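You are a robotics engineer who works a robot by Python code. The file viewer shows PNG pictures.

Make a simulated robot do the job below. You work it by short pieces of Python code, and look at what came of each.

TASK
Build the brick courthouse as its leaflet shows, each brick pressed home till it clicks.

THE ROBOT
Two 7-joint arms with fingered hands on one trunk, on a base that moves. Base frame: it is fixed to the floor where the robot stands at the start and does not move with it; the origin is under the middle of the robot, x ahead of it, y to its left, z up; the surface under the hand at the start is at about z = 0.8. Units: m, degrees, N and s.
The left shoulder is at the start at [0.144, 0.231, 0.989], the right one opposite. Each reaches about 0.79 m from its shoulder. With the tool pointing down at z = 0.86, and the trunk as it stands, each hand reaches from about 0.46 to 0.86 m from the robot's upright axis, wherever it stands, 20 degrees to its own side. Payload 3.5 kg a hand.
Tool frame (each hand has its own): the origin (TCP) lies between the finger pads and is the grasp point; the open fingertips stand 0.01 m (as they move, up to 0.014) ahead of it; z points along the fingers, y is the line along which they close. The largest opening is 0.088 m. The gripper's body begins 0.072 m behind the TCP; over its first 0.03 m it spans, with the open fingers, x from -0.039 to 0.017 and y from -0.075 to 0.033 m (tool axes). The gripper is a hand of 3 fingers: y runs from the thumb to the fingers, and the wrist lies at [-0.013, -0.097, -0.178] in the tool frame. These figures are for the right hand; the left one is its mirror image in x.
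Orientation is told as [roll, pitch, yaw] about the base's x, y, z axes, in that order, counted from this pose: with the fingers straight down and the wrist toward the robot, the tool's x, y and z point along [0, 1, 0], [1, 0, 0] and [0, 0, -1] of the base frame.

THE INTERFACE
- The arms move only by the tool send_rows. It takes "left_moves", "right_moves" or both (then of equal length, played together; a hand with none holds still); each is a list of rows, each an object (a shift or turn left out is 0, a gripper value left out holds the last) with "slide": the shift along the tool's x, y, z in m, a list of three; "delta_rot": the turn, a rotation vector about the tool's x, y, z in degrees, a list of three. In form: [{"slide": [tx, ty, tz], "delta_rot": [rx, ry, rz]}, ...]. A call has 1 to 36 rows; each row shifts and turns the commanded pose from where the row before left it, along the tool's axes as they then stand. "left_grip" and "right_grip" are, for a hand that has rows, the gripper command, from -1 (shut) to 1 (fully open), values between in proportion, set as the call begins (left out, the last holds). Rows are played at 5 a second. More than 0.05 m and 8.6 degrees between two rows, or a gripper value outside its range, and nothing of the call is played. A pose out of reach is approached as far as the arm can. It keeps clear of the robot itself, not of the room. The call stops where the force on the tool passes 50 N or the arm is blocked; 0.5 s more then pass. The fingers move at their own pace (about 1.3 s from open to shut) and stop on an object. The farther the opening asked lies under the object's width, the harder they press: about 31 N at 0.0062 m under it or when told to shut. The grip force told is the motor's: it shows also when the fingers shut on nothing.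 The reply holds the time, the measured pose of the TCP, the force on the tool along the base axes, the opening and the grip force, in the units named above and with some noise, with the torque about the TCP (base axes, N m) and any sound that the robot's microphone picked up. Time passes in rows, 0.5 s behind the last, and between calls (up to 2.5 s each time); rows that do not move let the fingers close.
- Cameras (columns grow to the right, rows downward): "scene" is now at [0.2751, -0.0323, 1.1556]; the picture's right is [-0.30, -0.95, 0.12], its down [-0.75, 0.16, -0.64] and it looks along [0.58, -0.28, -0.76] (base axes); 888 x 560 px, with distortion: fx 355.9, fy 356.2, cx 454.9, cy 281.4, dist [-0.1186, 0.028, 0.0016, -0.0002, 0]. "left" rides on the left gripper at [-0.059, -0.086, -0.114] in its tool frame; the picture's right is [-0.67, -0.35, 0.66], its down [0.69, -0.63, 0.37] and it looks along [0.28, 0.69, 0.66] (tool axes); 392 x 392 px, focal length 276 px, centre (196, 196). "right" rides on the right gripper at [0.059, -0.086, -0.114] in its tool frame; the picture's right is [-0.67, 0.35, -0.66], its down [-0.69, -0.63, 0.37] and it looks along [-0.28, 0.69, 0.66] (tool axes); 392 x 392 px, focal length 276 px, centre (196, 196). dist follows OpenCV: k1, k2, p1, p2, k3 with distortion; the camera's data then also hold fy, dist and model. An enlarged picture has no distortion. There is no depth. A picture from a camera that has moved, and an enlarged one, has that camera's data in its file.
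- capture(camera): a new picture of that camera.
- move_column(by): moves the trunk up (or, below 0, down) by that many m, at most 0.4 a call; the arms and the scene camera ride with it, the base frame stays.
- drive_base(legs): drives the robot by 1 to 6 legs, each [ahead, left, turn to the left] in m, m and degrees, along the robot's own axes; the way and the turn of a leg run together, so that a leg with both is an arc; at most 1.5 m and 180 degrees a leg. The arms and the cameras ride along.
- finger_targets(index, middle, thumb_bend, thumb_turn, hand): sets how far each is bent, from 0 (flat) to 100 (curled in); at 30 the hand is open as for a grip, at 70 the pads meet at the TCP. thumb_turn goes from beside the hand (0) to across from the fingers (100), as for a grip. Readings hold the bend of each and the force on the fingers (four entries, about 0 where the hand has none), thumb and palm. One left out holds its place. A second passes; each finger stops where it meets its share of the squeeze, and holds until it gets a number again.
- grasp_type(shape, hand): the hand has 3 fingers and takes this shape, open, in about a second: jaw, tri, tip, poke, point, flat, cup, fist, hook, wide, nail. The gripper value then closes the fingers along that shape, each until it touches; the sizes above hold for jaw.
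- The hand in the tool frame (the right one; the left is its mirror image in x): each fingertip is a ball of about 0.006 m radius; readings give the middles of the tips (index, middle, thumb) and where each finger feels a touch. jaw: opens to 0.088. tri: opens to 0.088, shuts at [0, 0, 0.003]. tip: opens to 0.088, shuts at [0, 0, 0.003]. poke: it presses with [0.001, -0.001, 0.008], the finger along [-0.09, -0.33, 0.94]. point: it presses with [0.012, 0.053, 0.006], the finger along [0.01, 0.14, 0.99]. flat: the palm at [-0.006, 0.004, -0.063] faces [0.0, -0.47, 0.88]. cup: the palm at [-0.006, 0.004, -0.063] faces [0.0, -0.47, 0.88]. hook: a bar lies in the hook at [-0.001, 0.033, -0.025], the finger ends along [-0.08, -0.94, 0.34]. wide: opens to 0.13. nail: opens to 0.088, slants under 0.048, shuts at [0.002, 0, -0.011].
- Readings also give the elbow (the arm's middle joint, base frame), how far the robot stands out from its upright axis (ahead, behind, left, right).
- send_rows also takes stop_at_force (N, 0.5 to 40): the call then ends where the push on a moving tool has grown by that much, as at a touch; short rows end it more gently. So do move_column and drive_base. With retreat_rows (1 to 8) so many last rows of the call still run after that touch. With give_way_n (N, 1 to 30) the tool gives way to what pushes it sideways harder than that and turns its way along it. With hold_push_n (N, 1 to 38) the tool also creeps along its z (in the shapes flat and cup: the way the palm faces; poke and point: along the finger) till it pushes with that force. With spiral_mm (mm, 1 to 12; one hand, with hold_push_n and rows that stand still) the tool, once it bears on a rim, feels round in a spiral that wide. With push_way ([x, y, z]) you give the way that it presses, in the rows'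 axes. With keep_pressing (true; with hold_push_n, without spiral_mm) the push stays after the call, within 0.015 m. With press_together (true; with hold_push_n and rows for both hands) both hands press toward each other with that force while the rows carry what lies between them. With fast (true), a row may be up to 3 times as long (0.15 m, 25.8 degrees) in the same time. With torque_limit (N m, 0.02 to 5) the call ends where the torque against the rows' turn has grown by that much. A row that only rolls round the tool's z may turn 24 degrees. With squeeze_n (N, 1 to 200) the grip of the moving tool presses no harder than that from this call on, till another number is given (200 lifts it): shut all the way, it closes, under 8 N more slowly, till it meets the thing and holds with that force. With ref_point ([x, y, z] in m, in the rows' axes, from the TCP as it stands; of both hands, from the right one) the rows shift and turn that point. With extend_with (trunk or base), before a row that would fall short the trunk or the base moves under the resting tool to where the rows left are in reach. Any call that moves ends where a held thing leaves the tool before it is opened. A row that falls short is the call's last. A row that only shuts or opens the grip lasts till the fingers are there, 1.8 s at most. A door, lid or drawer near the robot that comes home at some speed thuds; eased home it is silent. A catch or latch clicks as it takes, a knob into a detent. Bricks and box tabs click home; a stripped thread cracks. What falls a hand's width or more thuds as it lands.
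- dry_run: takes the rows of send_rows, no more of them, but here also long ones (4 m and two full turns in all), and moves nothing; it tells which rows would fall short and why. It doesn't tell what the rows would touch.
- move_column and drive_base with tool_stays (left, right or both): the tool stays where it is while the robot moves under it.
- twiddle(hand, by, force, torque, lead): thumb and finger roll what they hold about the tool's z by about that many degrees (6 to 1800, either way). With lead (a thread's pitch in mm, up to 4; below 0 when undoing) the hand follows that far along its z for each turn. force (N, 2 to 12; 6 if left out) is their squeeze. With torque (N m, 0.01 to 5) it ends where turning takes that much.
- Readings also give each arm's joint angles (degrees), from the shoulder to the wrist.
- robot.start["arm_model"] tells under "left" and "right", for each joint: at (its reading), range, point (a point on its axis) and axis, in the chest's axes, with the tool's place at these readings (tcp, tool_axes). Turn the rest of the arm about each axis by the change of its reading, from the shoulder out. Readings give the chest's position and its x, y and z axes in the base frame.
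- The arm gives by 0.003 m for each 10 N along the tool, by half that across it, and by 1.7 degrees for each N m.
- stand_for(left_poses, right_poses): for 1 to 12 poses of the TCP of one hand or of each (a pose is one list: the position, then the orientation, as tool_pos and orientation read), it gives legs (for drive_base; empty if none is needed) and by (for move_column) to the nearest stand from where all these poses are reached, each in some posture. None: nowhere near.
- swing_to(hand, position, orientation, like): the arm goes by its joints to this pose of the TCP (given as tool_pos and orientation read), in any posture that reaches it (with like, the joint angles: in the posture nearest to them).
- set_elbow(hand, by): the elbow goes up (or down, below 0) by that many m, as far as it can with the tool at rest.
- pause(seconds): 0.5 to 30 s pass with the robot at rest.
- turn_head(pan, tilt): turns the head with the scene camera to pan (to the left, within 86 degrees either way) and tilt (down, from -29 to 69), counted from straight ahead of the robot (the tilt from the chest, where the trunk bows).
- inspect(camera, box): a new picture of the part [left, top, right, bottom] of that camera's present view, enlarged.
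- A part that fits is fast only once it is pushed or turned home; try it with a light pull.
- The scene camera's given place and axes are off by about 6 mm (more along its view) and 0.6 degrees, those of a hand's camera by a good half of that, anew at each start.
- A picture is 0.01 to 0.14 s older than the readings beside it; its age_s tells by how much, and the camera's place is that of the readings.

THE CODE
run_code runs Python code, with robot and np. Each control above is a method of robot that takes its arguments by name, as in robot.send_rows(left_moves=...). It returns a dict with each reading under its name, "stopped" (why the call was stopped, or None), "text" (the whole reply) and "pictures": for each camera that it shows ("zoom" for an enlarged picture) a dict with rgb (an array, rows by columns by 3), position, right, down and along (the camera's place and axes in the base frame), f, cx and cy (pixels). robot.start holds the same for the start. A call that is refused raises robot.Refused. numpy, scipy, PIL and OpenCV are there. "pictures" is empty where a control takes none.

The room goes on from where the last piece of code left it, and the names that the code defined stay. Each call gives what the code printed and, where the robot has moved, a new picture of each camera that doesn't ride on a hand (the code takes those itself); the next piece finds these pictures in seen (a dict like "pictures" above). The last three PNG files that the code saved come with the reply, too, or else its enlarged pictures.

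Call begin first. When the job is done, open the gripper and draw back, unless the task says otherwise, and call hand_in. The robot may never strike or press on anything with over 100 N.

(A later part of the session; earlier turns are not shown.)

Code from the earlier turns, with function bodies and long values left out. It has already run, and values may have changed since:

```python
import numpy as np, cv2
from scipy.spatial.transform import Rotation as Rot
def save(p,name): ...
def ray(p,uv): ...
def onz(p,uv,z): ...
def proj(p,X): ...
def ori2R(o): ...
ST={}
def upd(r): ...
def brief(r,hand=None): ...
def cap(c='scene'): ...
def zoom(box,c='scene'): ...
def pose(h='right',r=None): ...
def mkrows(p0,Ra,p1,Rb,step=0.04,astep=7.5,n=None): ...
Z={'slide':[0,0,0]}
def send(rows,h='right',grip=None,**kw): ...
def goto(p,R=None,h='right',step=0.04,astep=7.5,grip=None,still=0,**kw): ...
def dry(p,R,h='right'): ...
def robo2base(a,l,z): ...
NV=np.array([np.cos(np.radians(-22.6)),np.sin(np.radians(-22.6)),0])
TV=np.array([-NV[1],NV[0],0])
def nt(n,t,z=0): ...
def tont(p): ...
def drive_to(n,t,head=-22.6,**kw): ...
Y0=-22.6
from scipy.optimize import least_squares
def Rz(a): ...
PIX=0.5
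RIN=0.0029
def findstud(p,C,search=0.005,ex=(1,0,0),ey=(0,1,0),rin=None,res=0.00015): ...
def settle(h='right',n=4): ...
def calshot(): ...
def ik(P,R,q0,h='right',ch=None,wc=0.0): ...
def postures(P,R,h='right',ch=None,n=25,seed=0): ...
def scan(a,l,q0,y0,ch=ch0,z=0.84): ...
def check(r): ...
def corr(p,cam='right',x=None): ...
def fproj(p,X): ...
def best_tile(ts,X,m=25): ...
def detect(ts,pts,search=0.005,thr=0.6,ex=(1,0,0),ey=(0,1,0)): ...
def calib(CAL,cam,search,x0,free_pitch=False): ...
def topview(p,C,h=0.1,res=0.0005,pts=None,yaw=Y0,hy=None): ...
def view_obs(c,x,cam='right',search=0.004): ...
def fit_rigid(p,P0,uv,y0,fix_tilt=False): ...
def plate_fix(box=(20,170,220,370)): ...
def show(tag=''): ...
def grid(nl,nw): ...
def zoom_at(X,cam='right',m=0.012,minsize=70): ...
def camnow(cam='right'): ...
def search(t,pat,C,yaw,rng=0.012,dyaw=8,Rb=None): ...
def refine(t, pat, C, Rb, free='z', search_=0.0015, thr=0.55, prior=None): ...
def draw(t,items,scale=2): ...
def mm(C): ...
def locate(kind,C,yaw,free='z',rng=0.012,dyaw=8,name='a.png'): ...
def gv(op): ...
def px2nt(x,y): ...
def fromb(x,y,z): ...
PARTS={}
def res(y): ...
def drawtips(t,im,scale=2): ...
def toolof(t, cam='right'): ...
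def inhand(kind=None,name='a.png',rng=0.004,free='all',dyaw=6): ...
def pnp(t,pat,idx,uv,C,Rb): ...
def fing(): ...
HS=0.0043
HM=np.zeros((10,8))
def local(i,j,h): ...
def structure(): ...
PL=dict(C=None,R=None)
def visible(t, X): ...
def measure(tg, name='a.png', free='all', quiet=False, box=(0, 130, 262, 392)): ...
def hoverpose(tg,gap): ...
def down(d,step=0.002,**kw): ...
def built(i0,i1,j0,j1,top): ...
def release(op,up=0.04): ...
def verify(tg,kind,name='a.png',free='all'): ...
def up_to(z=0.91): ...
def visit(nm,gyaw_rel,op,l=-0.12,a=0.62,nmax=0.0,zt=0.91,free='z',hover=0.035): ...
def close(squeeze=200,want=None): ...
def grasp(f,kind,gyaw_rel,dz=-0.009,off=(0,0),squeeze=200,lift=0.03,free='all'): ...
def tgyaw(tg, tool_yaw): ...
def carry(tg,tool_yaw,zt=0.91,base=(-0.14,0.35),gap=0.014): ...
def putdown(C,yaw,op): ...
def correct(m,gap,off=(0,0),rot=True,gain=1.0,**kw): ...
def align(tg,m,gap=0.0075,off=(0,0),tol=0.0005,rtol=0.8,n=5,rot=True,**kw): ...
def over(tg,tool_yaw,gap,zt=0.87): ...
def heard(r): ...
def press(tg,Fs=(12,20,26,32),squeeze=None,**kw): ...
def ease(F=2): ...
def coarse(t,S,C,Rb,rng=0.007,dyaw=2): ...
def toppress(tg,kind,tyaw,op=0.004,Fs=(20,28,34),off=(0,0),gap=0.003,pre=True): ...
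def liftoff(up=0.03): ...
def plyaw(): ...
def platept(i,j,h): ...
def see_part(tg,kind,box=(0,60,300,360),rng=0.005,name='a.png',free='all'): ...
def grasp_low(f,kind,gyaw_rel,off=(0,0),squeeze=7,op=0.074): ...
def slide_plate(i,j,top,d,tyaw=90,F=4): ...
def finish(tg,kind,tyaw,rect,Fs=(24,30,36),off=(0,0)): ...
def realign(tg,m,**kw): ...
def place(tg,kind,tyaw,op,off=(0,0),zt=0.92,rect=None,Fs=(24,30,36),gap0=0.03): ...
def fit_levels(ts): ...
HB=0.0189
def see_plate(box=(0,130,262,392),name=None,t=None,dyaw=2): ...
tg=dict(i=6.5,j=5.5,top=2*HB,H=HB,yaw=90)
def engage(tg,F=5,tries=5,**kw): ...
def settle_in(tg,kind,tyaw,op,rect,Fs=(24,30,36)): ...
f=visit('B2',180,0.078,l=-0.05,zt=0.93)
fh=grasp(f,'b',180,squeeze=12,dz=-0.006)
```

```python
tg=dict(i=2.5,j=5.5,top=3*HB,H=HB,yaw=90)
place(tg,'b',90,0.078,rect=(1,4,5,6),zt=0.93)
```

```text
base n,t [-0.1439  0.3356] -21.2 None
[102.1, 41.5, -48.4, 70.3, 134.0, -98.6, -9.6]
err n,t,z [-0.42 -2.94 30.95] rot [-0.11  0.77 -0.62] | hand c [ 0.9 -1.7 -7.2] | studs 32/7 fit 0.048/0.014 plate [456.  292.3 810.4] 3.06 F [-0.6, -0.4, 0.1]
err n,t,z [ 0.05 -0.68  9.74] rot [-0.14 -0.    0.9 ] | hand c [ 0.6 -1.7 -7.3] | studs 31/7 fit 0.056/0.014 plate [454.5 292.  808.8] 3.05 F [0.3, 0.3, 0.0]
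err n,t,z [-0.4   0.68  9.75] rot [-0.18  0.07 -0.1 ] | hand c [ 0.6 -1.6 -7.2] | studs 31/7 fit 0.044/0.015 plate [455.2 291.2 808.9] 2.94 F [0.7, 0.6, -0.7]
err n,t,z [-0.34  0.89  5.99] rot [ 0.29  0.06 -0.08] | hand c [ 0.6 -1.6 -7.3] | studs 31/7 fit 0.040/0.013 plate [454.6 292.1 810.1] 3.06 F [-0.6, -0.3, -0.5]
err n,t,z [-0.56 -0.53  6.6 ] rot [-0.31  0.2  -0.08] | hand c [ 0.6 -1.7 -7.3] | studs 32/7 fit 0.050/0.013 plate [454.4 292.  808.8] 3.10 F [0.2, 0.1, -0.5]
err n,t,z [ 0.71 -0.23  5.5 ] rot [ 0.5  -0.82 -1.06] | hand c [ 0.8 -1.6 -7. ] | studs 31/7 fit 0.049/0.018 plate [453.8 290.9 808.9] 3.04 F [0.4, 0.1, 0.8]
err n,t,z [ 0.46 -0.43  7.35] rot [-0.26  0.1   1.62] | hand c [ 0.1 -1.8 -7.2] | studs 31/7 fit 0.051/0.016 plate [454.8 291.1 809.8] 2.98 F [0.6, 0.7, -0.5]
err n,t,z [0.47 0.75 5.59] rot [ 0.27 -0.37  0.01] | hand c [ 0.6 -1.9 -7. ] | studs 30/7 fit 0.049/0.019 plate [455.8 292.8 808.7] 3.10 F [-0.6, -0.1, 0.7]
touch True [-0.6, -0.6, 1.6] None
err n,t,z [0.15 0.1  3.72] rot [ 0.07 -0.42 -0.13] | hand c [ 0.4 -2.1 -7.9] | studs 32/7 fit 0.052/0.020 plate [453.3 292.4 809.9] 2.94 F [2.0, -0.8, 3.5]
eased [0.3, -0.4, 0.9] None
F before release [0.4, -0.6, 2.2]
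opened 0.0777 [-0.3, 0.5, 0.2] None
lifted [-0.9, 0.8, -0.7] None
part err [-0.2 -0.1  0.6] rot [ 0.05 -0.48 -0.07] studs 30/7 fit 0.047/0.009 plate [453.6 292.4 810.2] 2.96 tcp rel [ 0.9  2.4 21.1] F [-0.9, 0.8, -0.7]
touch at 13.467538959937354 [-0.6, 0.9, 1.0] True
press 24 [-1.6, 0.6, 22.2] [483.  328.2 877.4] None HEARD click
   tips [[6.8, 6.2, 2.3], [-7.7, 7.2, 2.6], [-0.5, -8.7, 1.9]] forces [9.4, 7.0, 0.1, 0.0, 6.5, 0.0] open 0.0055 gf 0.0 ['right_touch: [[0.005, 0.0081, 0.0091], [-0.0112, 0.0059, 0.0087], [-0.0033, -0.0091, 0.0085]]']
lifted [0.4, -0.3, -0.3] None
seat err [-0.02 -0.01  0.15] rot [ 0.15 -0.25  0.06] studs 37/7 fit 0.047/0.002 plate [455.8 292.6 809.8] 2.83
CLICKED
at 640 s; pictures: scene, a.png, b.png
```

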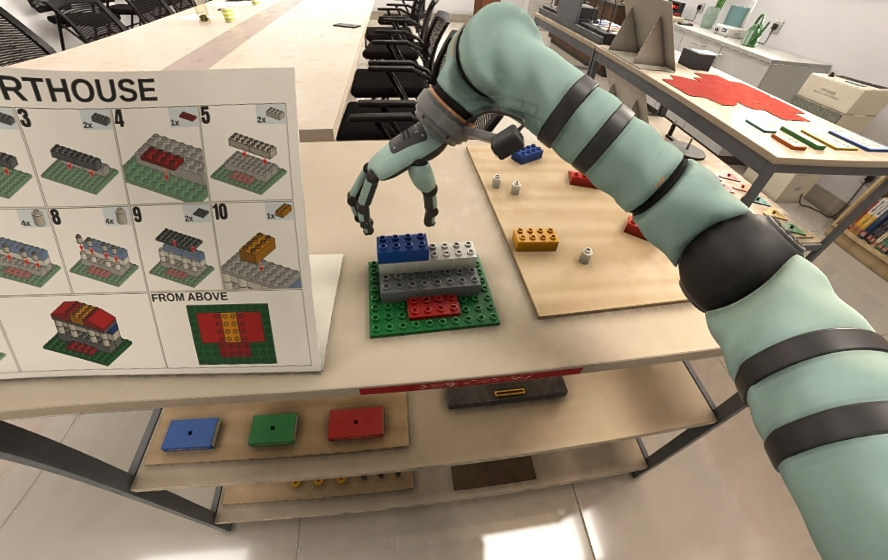

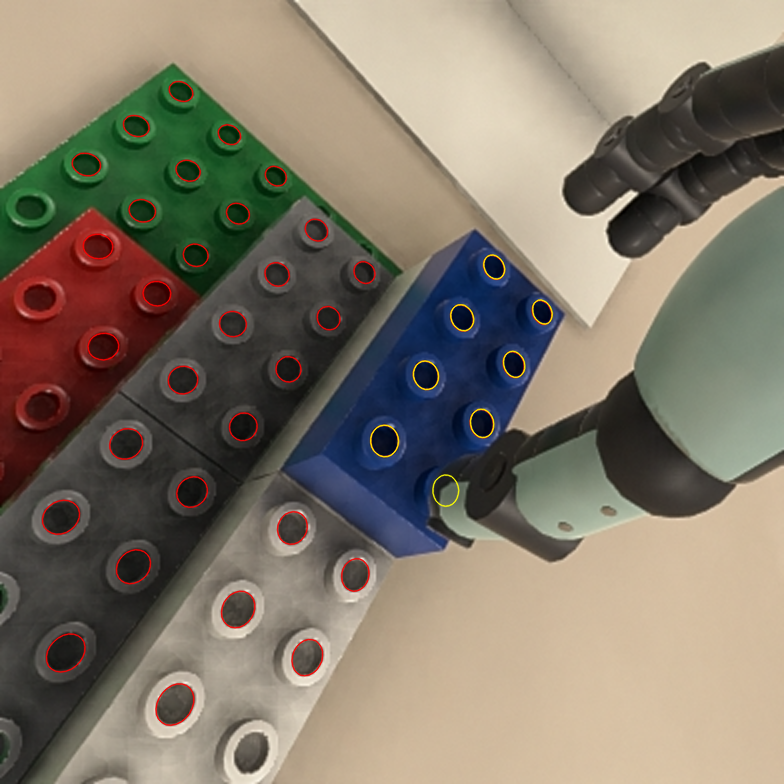

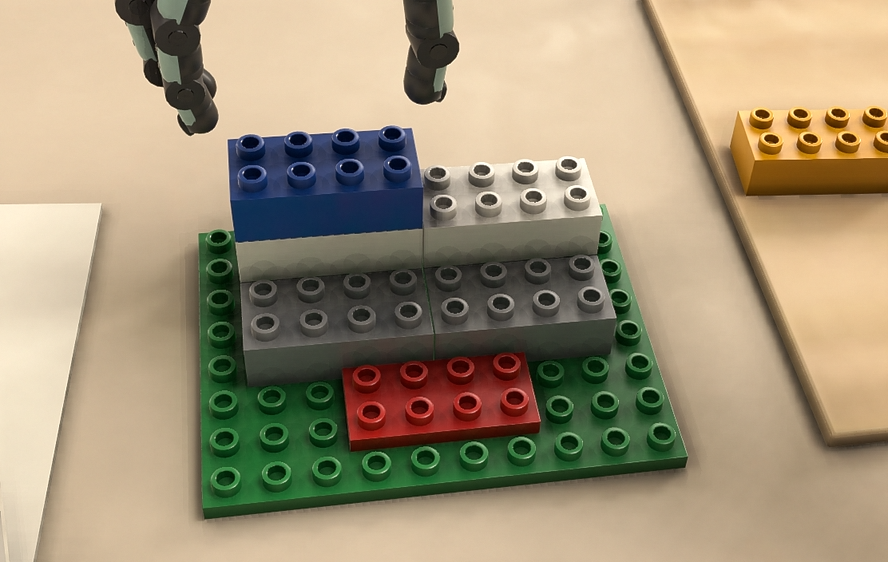

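```python
up_to(0.93);check(goto(robo2base(0.63,-0.2,0.93),[0,0,Y0+28]))
drive_to(0.015,0.24)
g=PARTS['B1'];C=g['C']+0.004*NV-0.003*TV+[0,0,0.003];Rt=ori2R([0,0,g['yaw']+90])
print(dry(C+[0,0,0.04],Rt)['text'][:200]);print(dry(C,Rt)['text'][:200])
check(goto(C+[0,0,0.05]-0.06*NV,Rt,grip=gv(0.05)));check(goto(C+[0,0,0.032],Rt));settle();print(ST['right_joint angles'])
f=locate('b',C,g['yaw'])
fh=grasp(f,'b',90,squeeze=12,dz=-0.006)
assert len(fh['k'])>=4
P,R=pose();check(goto(P-0.06*NV+[0,0,0.04]))
```

```text
base n,t [0.0133 0.2415] -21.1 None
every row is in reach
right fingertips at the last pose, as now bent (base frame): [[0.811, -0.25, 0.864], [0.812, -0.265, 0.865], [0.74, -0.265, 0.865]]
every row is in reach
right fingertips at the last pose, as now bent (base frame): [[0.811, -0.25, 0.824], [0.812, -0.265, 0.824], [0.74, -0.265, 0.824]]
[104.3, 43.7, -51.5, 39.5, 102.0, -77.9, 11.4]
part [818.7  54.4 828.9] yaw -59.85 n 5 err 0.014 0.04 score 4.39
part [818.2  54.  828.5] yaw -59.7 n 7 err 0.03 0.06 score 5.36
at [818.9  54.4 822.2] want [818.2  54.  822.5]
closed 0 0.0267 12.0 [0.4, -0.6, 0.5]
   tips [[7.3, 18.6, 2.7], [-6.9, 19.8, 3.3], [0.1, -19.8, 1.8]] forces [5.6, 5.9, 0.0, 0.0, 11.4, 0.0] open 0.0267 gf 12.6 ['right_touch: [[0.0067, 0.0154, 0.0027], [-0.0069, 0.0152, 0.003], [-0.0001, -0.0168, 0.0025]]']
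in hand c [ 0.65  0.98 -6.16] tilt [0.78 0.66] yaw -59.59 n 5 err 0.007 0.03
at 659 s; pictures: scene, a.png
```

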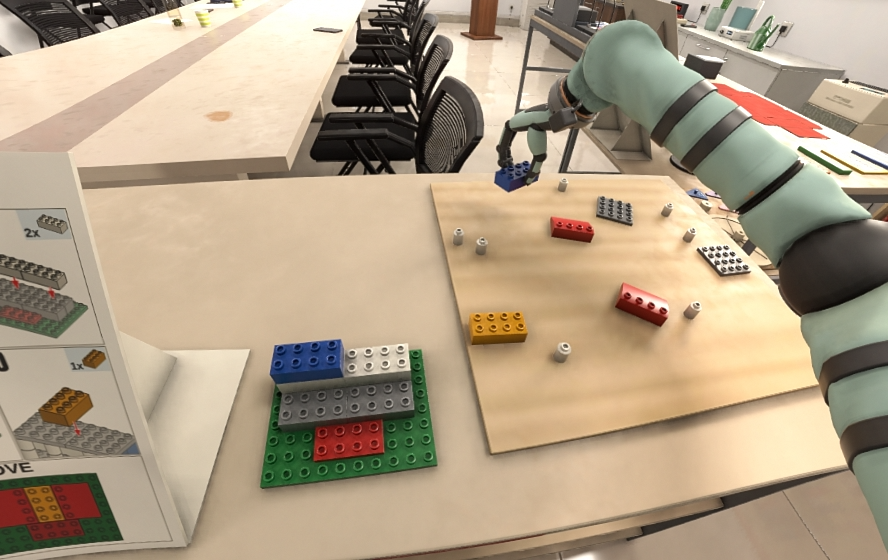

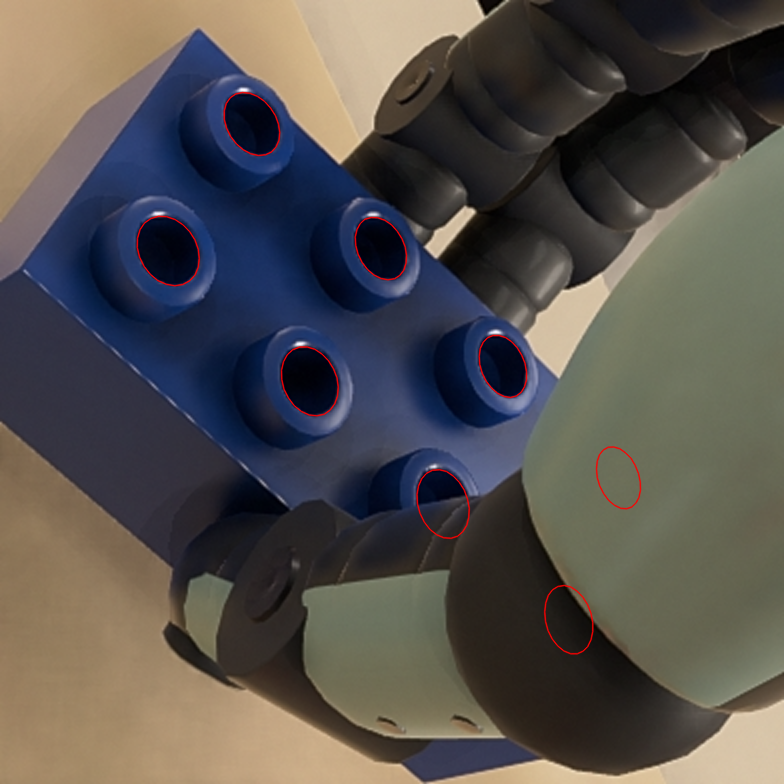

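```python
tg=dict(i=6.5,j=5.5,top=3*HB,H=HB,yaw=90)
place(tg,'b',0,0.046,off=(0,-0.0025),rect=(5,8,5,6),zt=0.93)
```

```text
base n,t [-0.1416  0.3518] -20.9 None
[110.1, 60.7, -67.3, 105.4, 96.5, -99.1, 100.3]
err n,t,z [ 1.13  0.05 30.94] rot [ 0.09  0.02 -1.15] | hand c [ 0.7  0.9 -6.1] | studs 30/5 fit 0.045/0.006 plate [455.1 289.7 810.6] 2.96 F [0.1, 0.1, -0.1]
err n,t,z [ 1.01 -2.09  9.92] rot [-0.14 -0.07  0.34] | hand c [ 0.6  1.  -5.9] | studs 25/5 fit 0.048/0.007 plate [454.8 292.1 809.9] 2.93 F [-0.3, -0.1, -0.6]
err n,t,z [ 0.18 -2.56 10.82] rot [0.3  0.05 0.93] | hand c [ 0.2  1.  -6. ] | studs 26/5 fit 0.040/0.005 plate [455.8 291.3 809.5] 3.00 F [-0.2, -0.3, 0.3]
err n,t,z [ 0.62 -0.63  6.12] rot [-0.29 -0.27 -0.05] | hand c [ 0.2  0.9 -6.1] | studs 24/5 fit 0.033/0.010 plate [455.3 291.9 809.8] 2.97 F [0.7, 0.3, 0.1]
err n,t,z [-0.58  0.57  6.61] rot [0.22 0.15 0.02] | hand c [ 0.3  0.9 -6.1] | studs 25/5 fit 0.041/0.008 plate [454.5 291.8 808.4] 2.96 F [-0.5, 0.3, 0.0]
err n,t,z [ 0.27 -0.31  5.7 ] rot [-0.45 -0.16 -0.8 ] | hand c [ 0.6  0.8 -6.1] | studs 25/5 fit 0.042/0.005 plate [455.4 292.5 810. ] 3.04 F [-0.6, -0.4, 0.5]
touch True [-0.2, 0.6, 1.6] None
err n,t,z [-0.04  0.06  4.1 ] rot [-0.37 -0.23 -0.13] | hand c [ 0.4  0.8 -6.6] | studs 25/5 fit 0.047/0.008 plate [455.7 291.4 809.6] 2.87 F [1.9, -0.1, 5.5]
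err n,t,z [-0.15  0.11  4.14] rot [-0.28 -0.18 -0.1 ] | hand c [ 0.6  0.7 -6.3] | studs 25/5 fit 0.048/0.016 plate [455.1 290.2 808.4] 2.81 F [-0.3, 0.5, -0.1]
err n,t,z [-0.2   0.2   4.18] rot [-0.2  -0.08 -0.05] | hand c [ 0.7  0.6 -6.2] | studs 26/5 fit 0.044/0.009 plate [455.7 291.1 810.7] 2.62 F [-1.0, -0.3, -0.3]
touch True [0.2, 0.5, 2.6] None
err n,t,z [-0.05  0.13  4.03] rot [-0.18 -0.3  -0.07] | hand c [ 0.6  0.8 -6.8] | studs 25/5 fit 0.050/0.007 plate [456.  291.5 809. ] 2.71 F [1.2, -0.1, 5.3]
eased [0.3, -0.6, -0.2] None
F before release [-0.5, 0.0, -0.7]
opened 0.0446 [-0.4, 0.1, -0.9] None
lifted [-1.0, 0.1, 0.5] None
part err [ 0.35 -0.04  0.07] rot [-0.53 -0.22 -0.14] studs 25/6 fit 0.037/0.009 plate [455.1 290.1 809.2] 2.49 tcp rel [-0.1 -0.9 23.9] F [-1.0, 0.1, 0.5]
touch at 12.591527129497626 [0.2, 0.7, -0.7] True
press 24 [0.3, -1.8, 24.7] [488.2 260.7 878. ] None HEARD click
   tips [[7.1, 7.7, 2.9], [-7.1, 7.2, 3.9], [-0.2, -8.0, 3.2]] forces [7.3, 4.0, 0.1, 0.0, 13.7, 0.0] open 0.0029 gf 0.1 ['right_touch: [[0.0052, 0.0091, 0.0097], [-0.0107, 0.0057, 0.0098], [-0.0041, -0.0095, 0.0104]]']
lifted [-0.2, 0.6, 0.1] None
seat err [0.08 0.   0.33] rot [-0.18 -0.39  0.01] studs 33/7 fit 0.066/0.011 plate [455.4 291.  808.7] 2.65
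CLICKED
at 696 s; pictures: scene, a.png, b.png
```

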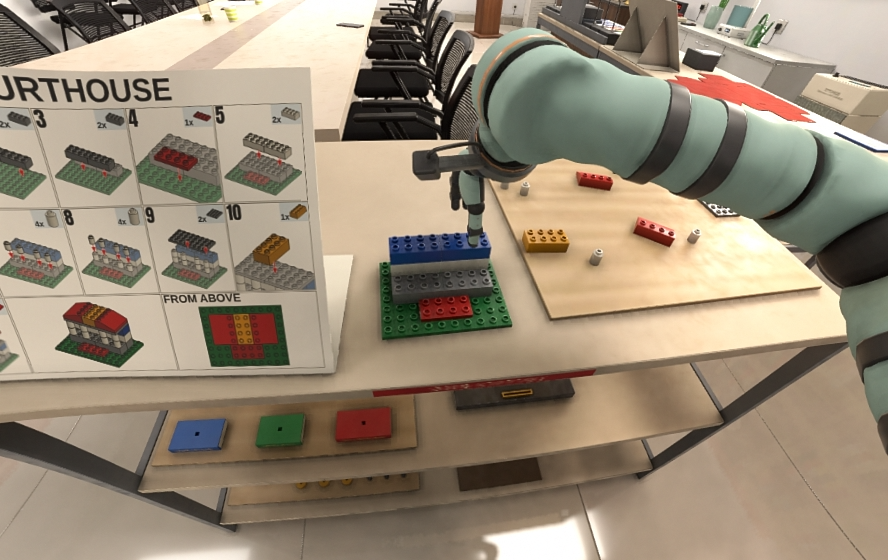

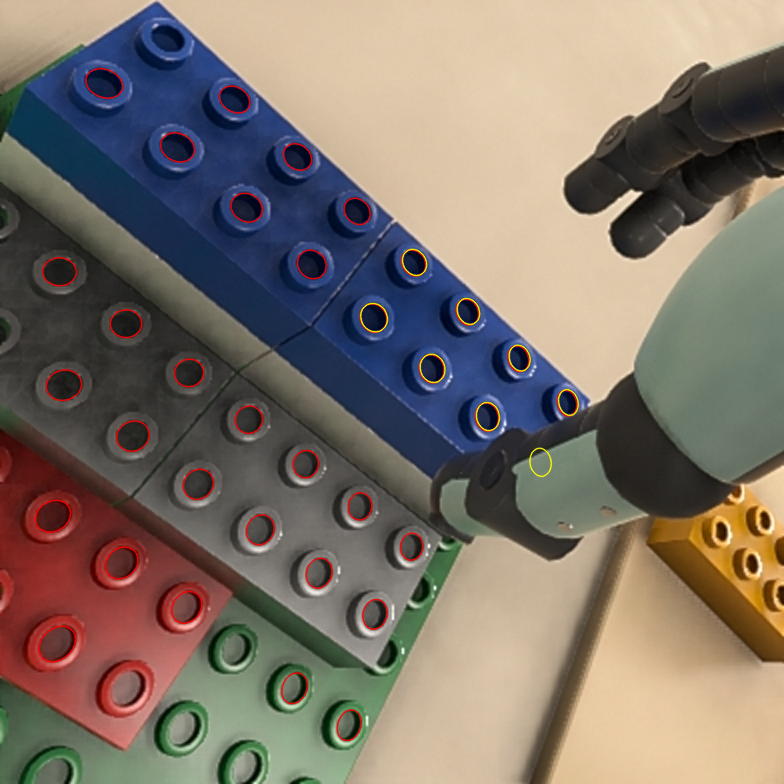

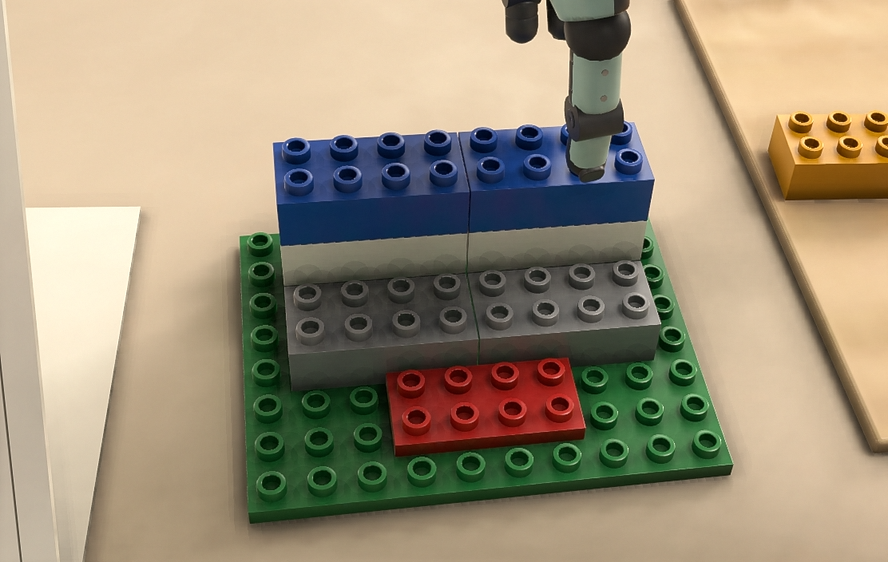

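```python
up_to(0.96);check(goto(robo2base(0.56,-0.25,0.98),[0,0,Y0+20]))
drive_to(-0.45,0.35);drive_to(-0.4,1.55);robot.turn_head(pan=0,tilt=10);print(ST['stands out'])
```

```text
base n,t [-0.4454  0.3501] -21.1 None
base n,t [-0.3931  1.5583] -21.6 None
[0.62, 0.265, 0.534, 0.555]
at 708 s; pictures: scene
```

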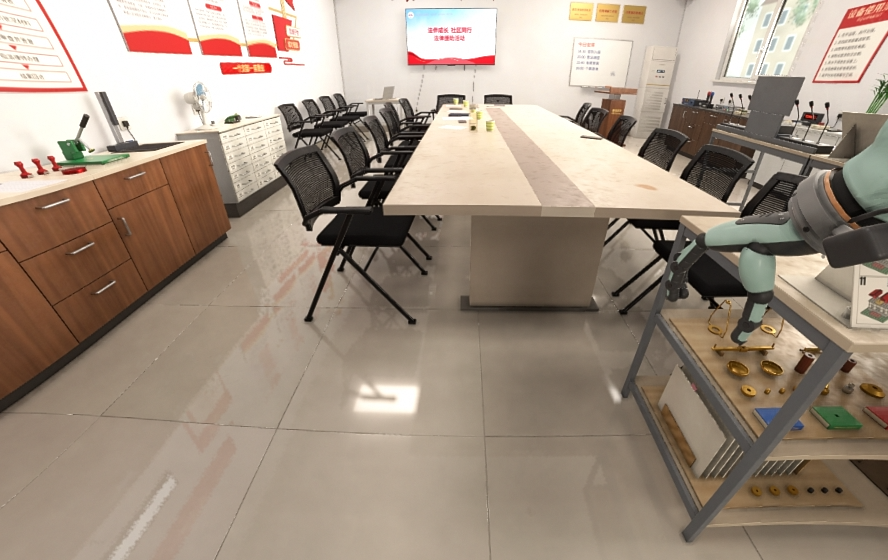

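```python
p=corr(seen['scene'],'scene')
print([tont(x).round(2) for x in onz(p,[(383,207),(740,210)],0.75)],[tont(x).round(2) for x in onz(p,[(308,321),(412,323),(462,309),(597,309),(625,395),(690,537),(0,410),(615,295),(625,313)],0.0)])
```

```text
[array([1.07, 1.84]), array([1.14, 0.51])] [array([1.36, 2.39]), array([1.37, 1.82]), array([1.5 , 1.56]), array([1.52, 0.8 ]), array([0.91, 0.86]), array([0.35, 0.85]), array([0.69, 3.54]), array([1.67, 0.64]), array([1.49, 0.65])]
at 708 s; pictures: none, as the robot has not moved
```

```python
r=drive_to(0.2,1.68)
r=upd(robot.drive_base(legs=[[0,0,-90]]));print(r['stopped'],r['robot x, y, heading'])
r=drive_to(0.66,1.68,head=-112.6);robot.turn_head(pan=5,tilt=20)
save(cv2.resize(cap('left')['rgb'],None,fx=2,fy=2),'a.png')
```

```text
base n,t [0.1939 1.6756] -21.5 None
None [0.8244, 1.474, -111.2]
base n,t [0.6566 1.6818] -111.0 None
at 721 s; pictures: scene, a.png
```

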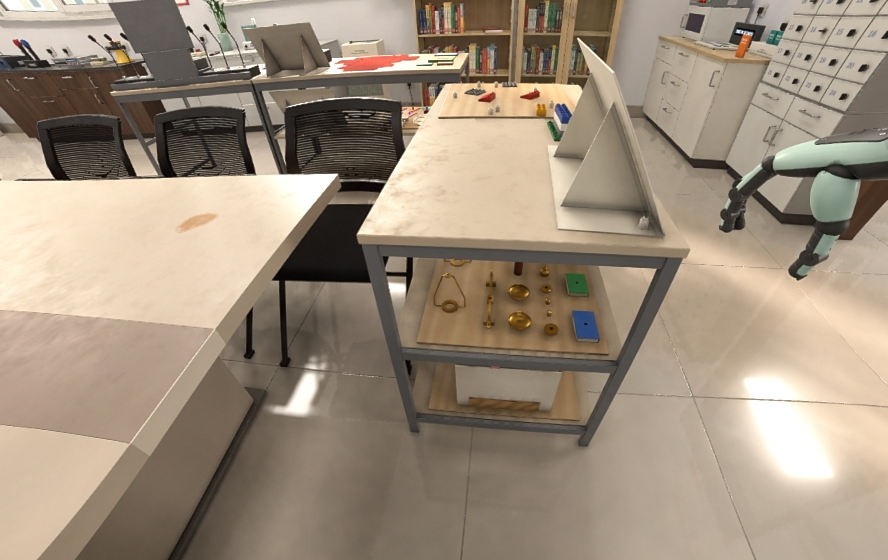

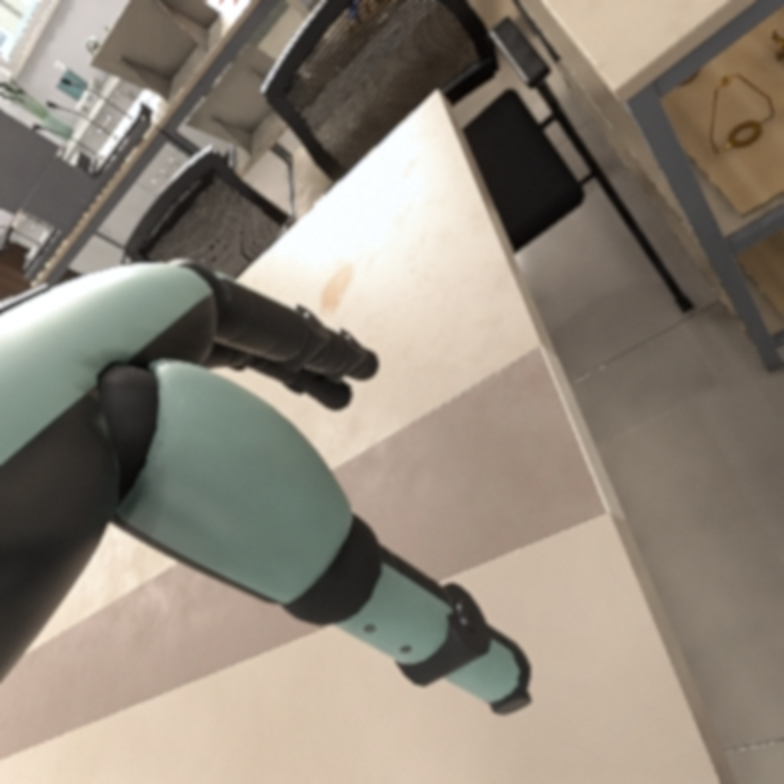

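```python
zr=corr(zoom([590,175,700,255]),'scene');save(zr,'a.png');zl=corr(zoom([520,20,720,270]),'scene');save(zl,'b.png')
```

```text
at 721 s; pictures: a.png, b.png
```

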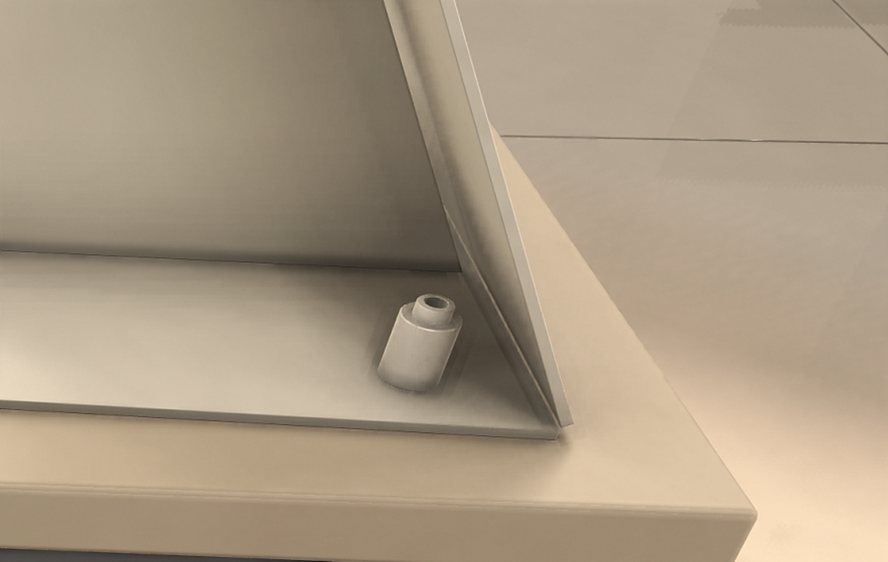

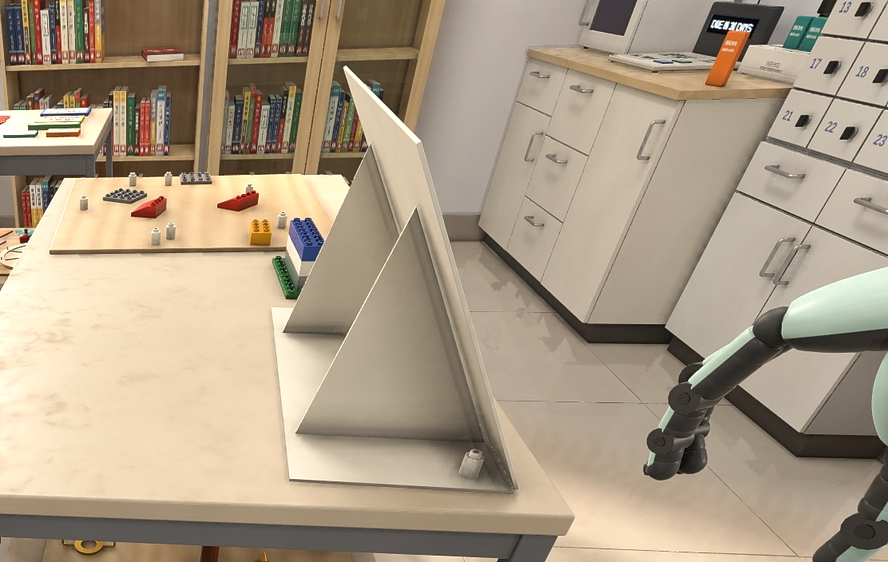

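```python
zb=0.8015
print('round top',mm(onz(zr,(434,301),zb+0.0233)),'bottom',mm(onz(zr,(409,375),zb)))
print('foot corners',mm(onz(zr,(556,432),zb)),mm(onz(zl,(289,479),zb)),'gusset',mm(onz(zr,(461,271),zb)),mm(onz(zl,(297,433),zb)),'table corner',mm(onz(zr,(756,512),0.798)))
def ont(p,uv,t0):
    d=ray(p,uv)[0];o=p['position'];return o+d*(t0-o@TV)/(d@TV)
t0=tont(onz(zr,(556,432),zb))[1];tg_=tont(onz(zl,(297,433),zb))[1]
print('board edge',[mm(ont(zl,uv,t0)) for uv in [(417,141),(422,138)]],[mm(ont(zr,uv,t0)) for uv in [(563,427),(574,424),(441,0),(456,0)]],'apex',mm(ont(zl,(416,208),tg_)))
print(ST['robot x, y, heading'],tont(ST['robot x, y, heading']))
```

```text
round top [401.3 815.8 824.8] bottom [400.4 815.9 801.5]
foot corners [370.1 841.3 801.5] [558.9 835.2 801.5] gusset [370.9 758.5 801.5] [543.8 752.4 801.5] table corner [329.3 869.2 798. ]
board edge [array([ 520.4,  841.3, 1063.9]), array([ 517.7,  841.3, 1065.5])] [array([368.9, 841.3, 803.2]), array([366.6, 841.3, 804.2]), array([437. , 841.3, 919.9]), array([433.7, 841.3, 920. ])] apex [ 485.6  752.4 1002.8]
[1.2525, 1.3003, -111.0] [0.6566 1.6818]
at 721 s; pictures: none, as the robot has not moved
```

```python
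R8=nt(0.401,0.816,0.825)
r=drive_to(0.15,1.68,head=ST['robot x, y, heading'][2])
r=upd(robot.drive_base(legs=[[0,0,float(-22.6-ST['robot x, y, heading'][2])]]));print(r['stopped'],r['robot x, y, heading'])
drive_to(-0.45,1.6);drive_to(-0.45,0.2);drive_to(-0.13,0.17);robot.turn_head(pan=-10,tilt=25);brief(ST)
```

```text
base n,t [0.1502 1.6748] -110.2 None
None [0.7836, 1.4897, -23.2]
base n,t [-0.4412  1.5937] -22.5 None
base n,t [-0.4452  0.2251] -22.4 None
base n,t [-0.1317  0.1704] -22.3 None
t=741.5 stop=None
 left: pos=[0.3821, 0.4495, 1.1255] ori=[0.2, -0.3, -7.1] F=[0.3, 0.6, -0.1] M=[0.01, -0.04, 0.03] open=0.0877 gf=0.0
 right: pos=[0.363, -0.2351, 0.9814] ori=[-0.5, -0.2, -3.6] F=[0.9, -0.2, -0.4] M=[-0.02, -0.02, -0.02] open=0.0616 gf=0.1
at 743 s; pictures: scene
```

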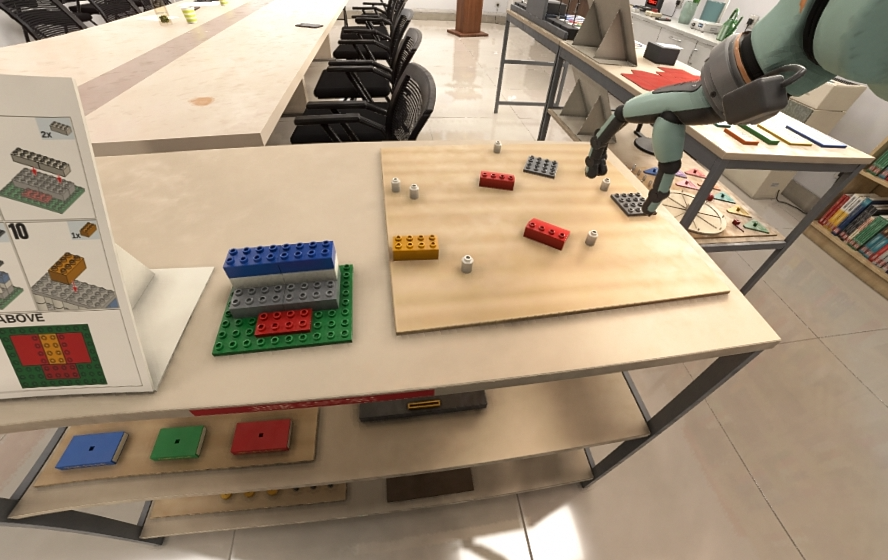

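```python
g=PARTS['R7'];C=g['C']+[0,0,0.003]+0.001*NV-0.002*TV;Rt=ori2R([0,0,Y0+90])
check(goto([C[0],C[1],0.92],Rt,grip=gv(0.03)));check(goto(C+[0,0,0.025],Rt));settle();print(ST['right_joint angles'])
f=locate('r',C,0,'xy',rng=0.008)
def szoom(X,half=0.035):
    p=corr(scene_now(),'scene');uv=proj(p,X);d=np.linalg.norm(X-p['position']);s=max(half/d*356,24)
    return corr(zoom([uv[0]-s*1.55,uv[1]-s,uv[0]+s*1.55,uv[1]+s]),'scene')
def scene_now(): return cap('scene')
save(szoom(C+[0,0,0.005]),'b.png')
```

```text
[92.2, 53.3, -45.1, 79.0, 135.8, -98.4, -14.6]
part [494.5  57.4 829. ] yaw 22.6 n 1 err 0.0 0.0 score 0.78
at 748 s; pictures: scene, a.png, b.png
```

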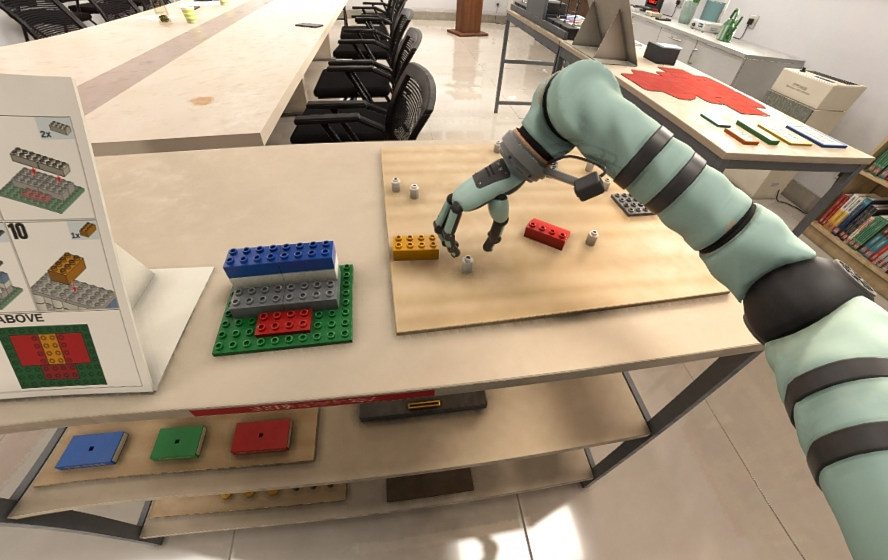

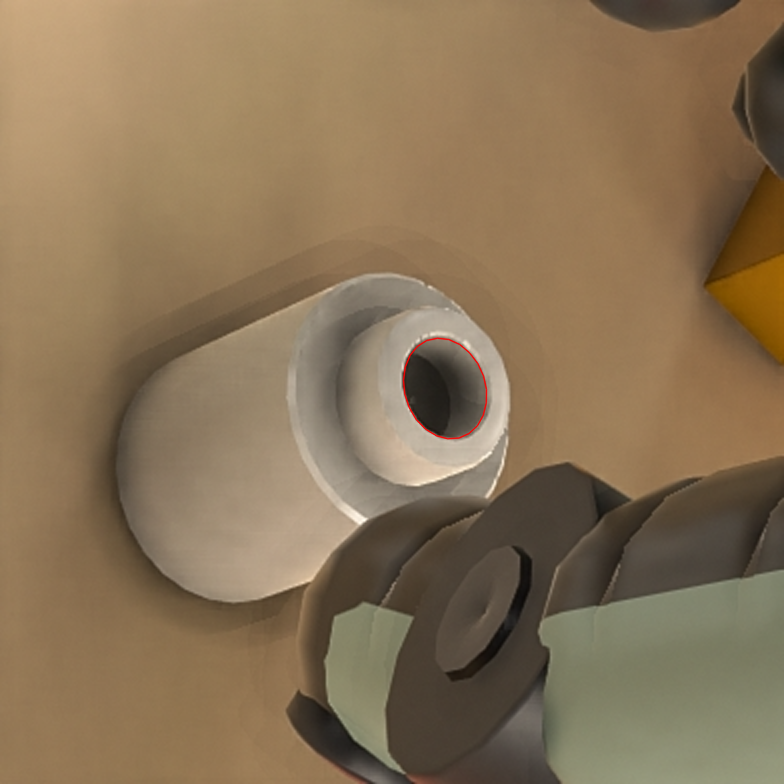

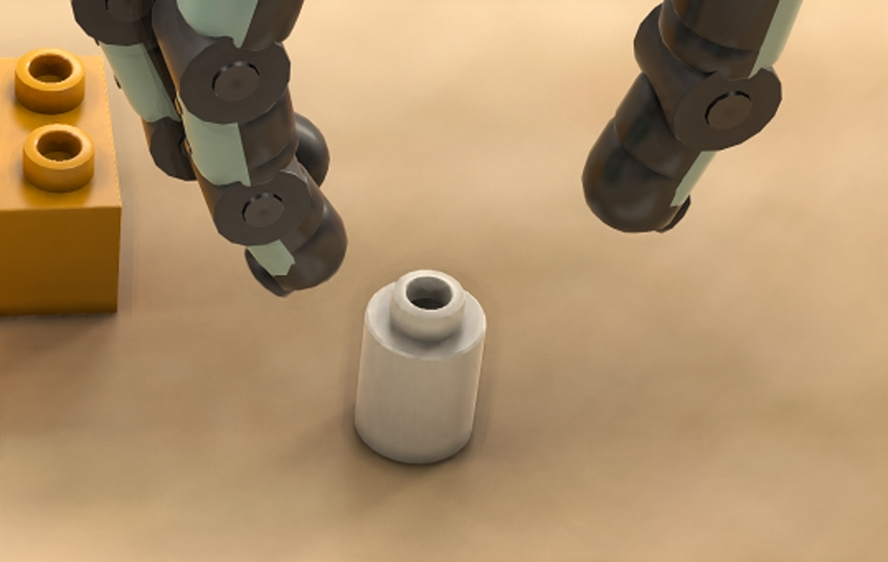

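```python
libA = r'''
RB=0.0077;RS=0.0046
def round_pts(t,C,R,dims=None):
    rb,hs,hb=dims or (RB,HS,HB)
    o=R.T@(t['position']-C);az=np.arctan2(o[1],o[0]);d=np.hypot(o[0],o[1]);out=[]
    def circ(r,z,a,kind):
        for x in a: out.append((r*np.cos(x),r*np.sin(x),z,np.cos(x),np.sin(x),0,-np.sin(x),np.cos(x),0,kind))
    circ(RIN,0,np.linspace(0,2*np.pi,24,endpoint=False),0)
    s=np.arccos(min(rb/d,1))
    circ(rb,-hs-hb,az+np.linspace(-s,s,26),1)
    for sg in (-1,1):
        x=az+sg*s
        for z in np.linspace(-hs-0.001,-hs-hb+0.001,14): out.append((rb*np.cos(x),rb*np.sin(x),z,np.cos(x),np.sin(x),0,0,0,1,2))
        circ(rb,-hs,az+sg*np.linspace(s,s+0.7,5),3)
    return np.array(out)
def round_edges(t,C,R,w,dims=None):
    Q=round_pts(t,C,R,dims);P=Q[:,:3]@R.T+C;uv=proj(t,P);tn=proj(t,P+Q[:,6:9]@R.T*1e-4)-uv;tn/=np.linalg.norm(tn,axis=1)[:,None]
    n=np.c_[-tn[:,1],tn[:,0]];n*=np.sign(((proj(t,P+Q[:,3:6]@R.T*1e-4)-uv)*n).sum(1))[:,None]
    sc=t['f']/((C-t['position'])@t['along'])/1000   # px per mm
    im=cv2.GaussianBlur(t['rgb'].astype(np.float32),(0,0),max(0.8,0.07*sc));s=np.arange(-w-0.6,w+0.601,0.05)
    pr=0
    for o in (-0.3,0,0.3):
        X=uv[:,None]+n[:,None]*s[None,:,None]*sc+tn[:,None]*o*sc-PIX
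        pr=pr+cv2.remap(im,X[...,0].astype(np.float32),X[...,1].astype(np.float32),cv2.INTER_LINEAR)/3
    L=np.log(pr+10);G=np.gradient(L,axis=1);g=G.mean(2);ch=np.linalg.norm(G-g[...,None],axis=2)
    res=[]
    for k in range(len(Q)):
        sco=g[k] if Q[k,9]==0 else np.abs(g[k])*0.7+2*ch[k]
        inner=np.roll(pr[k],8,axis=0);sat=(inner.max(1)-inner.min(1))/(inner.max(1)+1)
        if Q[k,9]>0: sco=sco*(sat<0.3)*(inner.mean(1)>55)*(inner[:,0]>=inner[:,1]-2)
        sco=sco*np.exp(-(s/w)**2*0.7);sco[:12]=0;sco[-12:]=0;j=np.argmax(sco)
        if sco[j]<0.008 or not(4<uv[k,0]<im.shape[1]-4 and 4<uv[k,1]<im.shape[0]-4): continue
        res.append((k,uv[k]+n[k]*s[j]*sc))
    k=np.array([a for a,_ in res],int)
    return Q[k],np.array([b for _,b in res]).reshape(-1,2),n[k],sc
def fit_round(ts,C,R,ws=(1.5,0.8,0.4),prior=(0,0,0.05,0.02,0.02),dims=None):
    C0,Ra=C.copy(),R.copy();y=np.zeros(5)
    def mk(y): return C0+y[:3]/1000,Rot.from_rotvec(np.radians([y[3],y[4],0])).as_matrix()@Ra
    for w in ws:
        C,R=mk(y);E=[round_edges(t,C,R,w,dims) for t in ts]
        def res(y):
            C,R=mk(y);return np.concatenate([((proj(t,Q[:,:3]@R.T+C)-uv)*n).sum(1)/sc for t,(Q,uv,n,sc) in zip(ts,E) if len(Q)]+[y*prior])
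        s=least_squares(res,y,loss='cauchy',f_scale=max(0.05,w/6));y=s.x
    C,R=mk(y);e=np.abs(s.fun[:-5])
    return dict(C=C,R=R,E=E,err=float(np.median(e)),n=[len(x[0]) for x in E],inl=int((e<0.12).sum()),tilt=np.degrees(tont(R[:,2])),k=[0])
def draw_round(t,f,E=None,scale=2):
    im=cv2.resize(t['rgb'],None,fx=scale,fy=scale,interpolation=cv2.INTER_CUBIC)
    Q=round_pts(t,f['C'],f['R'])
    for u in proj(t,Q[:,:3]@f['R'].T+f['C']): cv2.circle(im,tuple(np.round(u*scale).astype(int)),2,(255,0,0),-1)
    if E is not None:
        for u in E[1]: cv2.circle(im,tuple(np.round(u*scale).astype(int)),1,(0,255,255),-1)
    return im
'''
exec(libA);open('libA.py','w').write(libA)
t=f['t']
for rb in (0.0075,0.0077,0.0079):
  for hb in (0.0185,0.0189,0.0193):
    fr=fit_round([t],f['C'],np.eye(3),dims=(rb,HS,hb),prior=(0,0,0.01,0.01,0.01));print(rb,hb,mm(fr['C']),fr['tilt'].round(1),round(fr['err'],3),fr['n'],fr['inl'])
fr=fit_round([t],f['C'],np.eye(3));save(draw_round(t,fr,fr['E'][0]),'a.png')
```

```text
0.0075 0.0185 [492.1  53.9 834.6] [-0.2 -0.4] 0.034 [72] 61
0.0075 0.0189 [492.3  54.1 834.3] [-0.6 -0.9] 0.037 [72] 58
0.0075 0.0193 [492.1  54.  834.6] [-1.1 -1.4] 0.039 [72] 55
0.0077 0.0185 [493.6  56.1 831.1] [0.2 0.2] 0.04 [71] 68
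0.0077 0.0189 [493.8  56.4 830.7] [-0.2 -0.3] 0.038 [71] 68
0.0077 0.0193 [493.9  56.6 830.4] [-0.5 -0.7] 0.047 [72] 66
0.0079 0.0185 [494.8  58.  828.2] [0.6 0.6] 0.007 [70] 64
0.0079 0.0189 [494.9  58.2 828. ] [0.2 0.2] 0.01 [70] 65
0.0079 0.0193 [495.1  58.5 827.5] [-0.1 -0.2] 0.025 [70] 66
at 748 s; pictures: a.png
```

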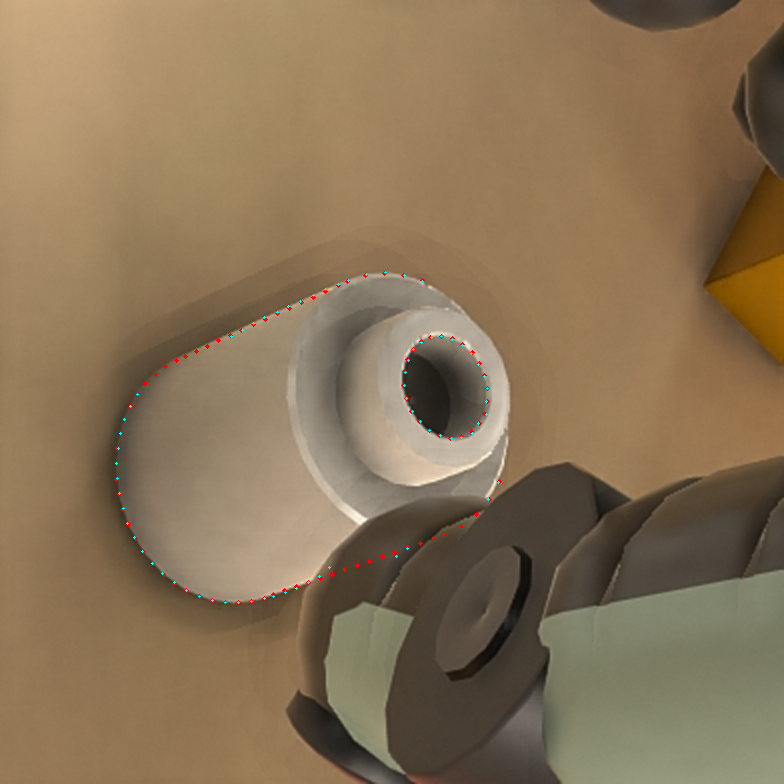

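```python
RB=0.00787
def see_round(C,R=None,name='a.png',rng=0.004,prior=(0,0,0.05,0.02,0.02),cam='right'):
    R=np.eye(3) if R is None else R
    t=zoom_at(np.array([C,C-R[:,2]*0.023]),cam,m=0.014)
    Y,s=findstud(t,C,rng,R[:,0],R[:,1])
    if s<0.5: print('weak stud',s);Y=C
    fr=fit_round([t],Y,R,ws=(2.0,1.2,0.6,0.4),prior=prior);fr['t']=t;P,Rt=toolof(t,cam);fr['P']=P;fr['Rt']=Rt
    print('round',mm(fr['C']),'tilt',fr['tilt'].round(1),'err',round(fr['err'],3),fr['n'],fr['inl'],'in tool',(Rt.T@(fr['C']-P)*1000).round(1))
    if name: save(draw_round(t,fr,fr['E'][0]),name)
    return fr
fr=see_round(f['C'])
send(mkrows(fr['P'],fr['Rt'],fr['C']+[0,0,0.012],Rt,0.006));settle();fr=see_round(fr['C'])
send(mkrows(fr['P'],fr['Rt'],fr['C']+[0,0,-0.006],Rt,0.006));settle();fr=see_round(fr['C'])
ims=[]
for op in (0.02,0.015,0.010):
    r=send([Z]*3,grip=gv(op),squeeze_n=2);upd(robot.pause(seconds=1));print(op,ST['right_ft_force']);fing();fr=see_round(fr['C'],fr['R']);ims.append(draw_round(fr['t'],fr,fr['E'][0],1))
save(np.hstack(ims),'c.png');save(szoom(fr['C']),'b.png')
```

```text
round [494.8  58.  828.2] tilt [0.1 0.2] err 0.009 [68] 63 in tool [-3.7  4.4 26.3]
round [494.9  58.8 828.4] tilt [0.1 0.2] err 0.005 [62] 58 in tool [-0.5 -0.7 12.1]
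round [494.3  59.4 829. ] tilt [0.2 0.1] err 0.037 [78] 68 in tool [ 0.7 -1.2 -6. ]
0.02 [-0.2, -0.3, -0.7]
   tips [[7.5, 16.2, 3.6], [-7.7, 16.0, 4.2], [0.5, -17.1, 3.4]] forces [0.1, 0.0, 0.1, 0.1, 0.1, 0.1] open 0.0192 gf 0.0 []
round [494.1  61.6 829. ] tilt [ 0.3 -0. ] err 0.009 [66] 59 in tool [ 0.8  1.  -5.9]
0.015 [0.1, -0.5, 0.4]
   tips [[6.9, 12.3, 3.4], [-7.7, 13.8, 3.2], [-0.5, -12.6, 2.4]] forces [0.8, 0.1, 0.0, 0.0, 0.7, 0.1] open 0.0135 gf 0.7 ['right_touch: [[0.0068, 0.0077, 0.0048], -, [0.0009, -0.0067, 0.0014]]']
round [494.3  64.4 828.6] tilt [0.2 0.2] err 0.021 [63] 55 in tool [ 0.5  4.  -5.9]
0.01 [0.0, 0.5, 1.0]
   tips [[8.7, 12.5, 3.2], [-7.7, 13.0, 3.0], [-0.5, -12.6, 2.4]] forces [1.3, 0.0, 0.0, 0.0, 1.3, 0.0] open 0.0138 gf 2.1 ['right_touch: [[0.0056, 0.0086, 0.0028], -, [0.0009, -0.007, 0.0016]]']
round [494.2  64.3 828.9] tilt [0.1 0.1] err 0.003 [64] 56 in tool [ 0.8  4.  -6.3]
at 757 s; pictures: scene, a.png, c.png, b.png
```

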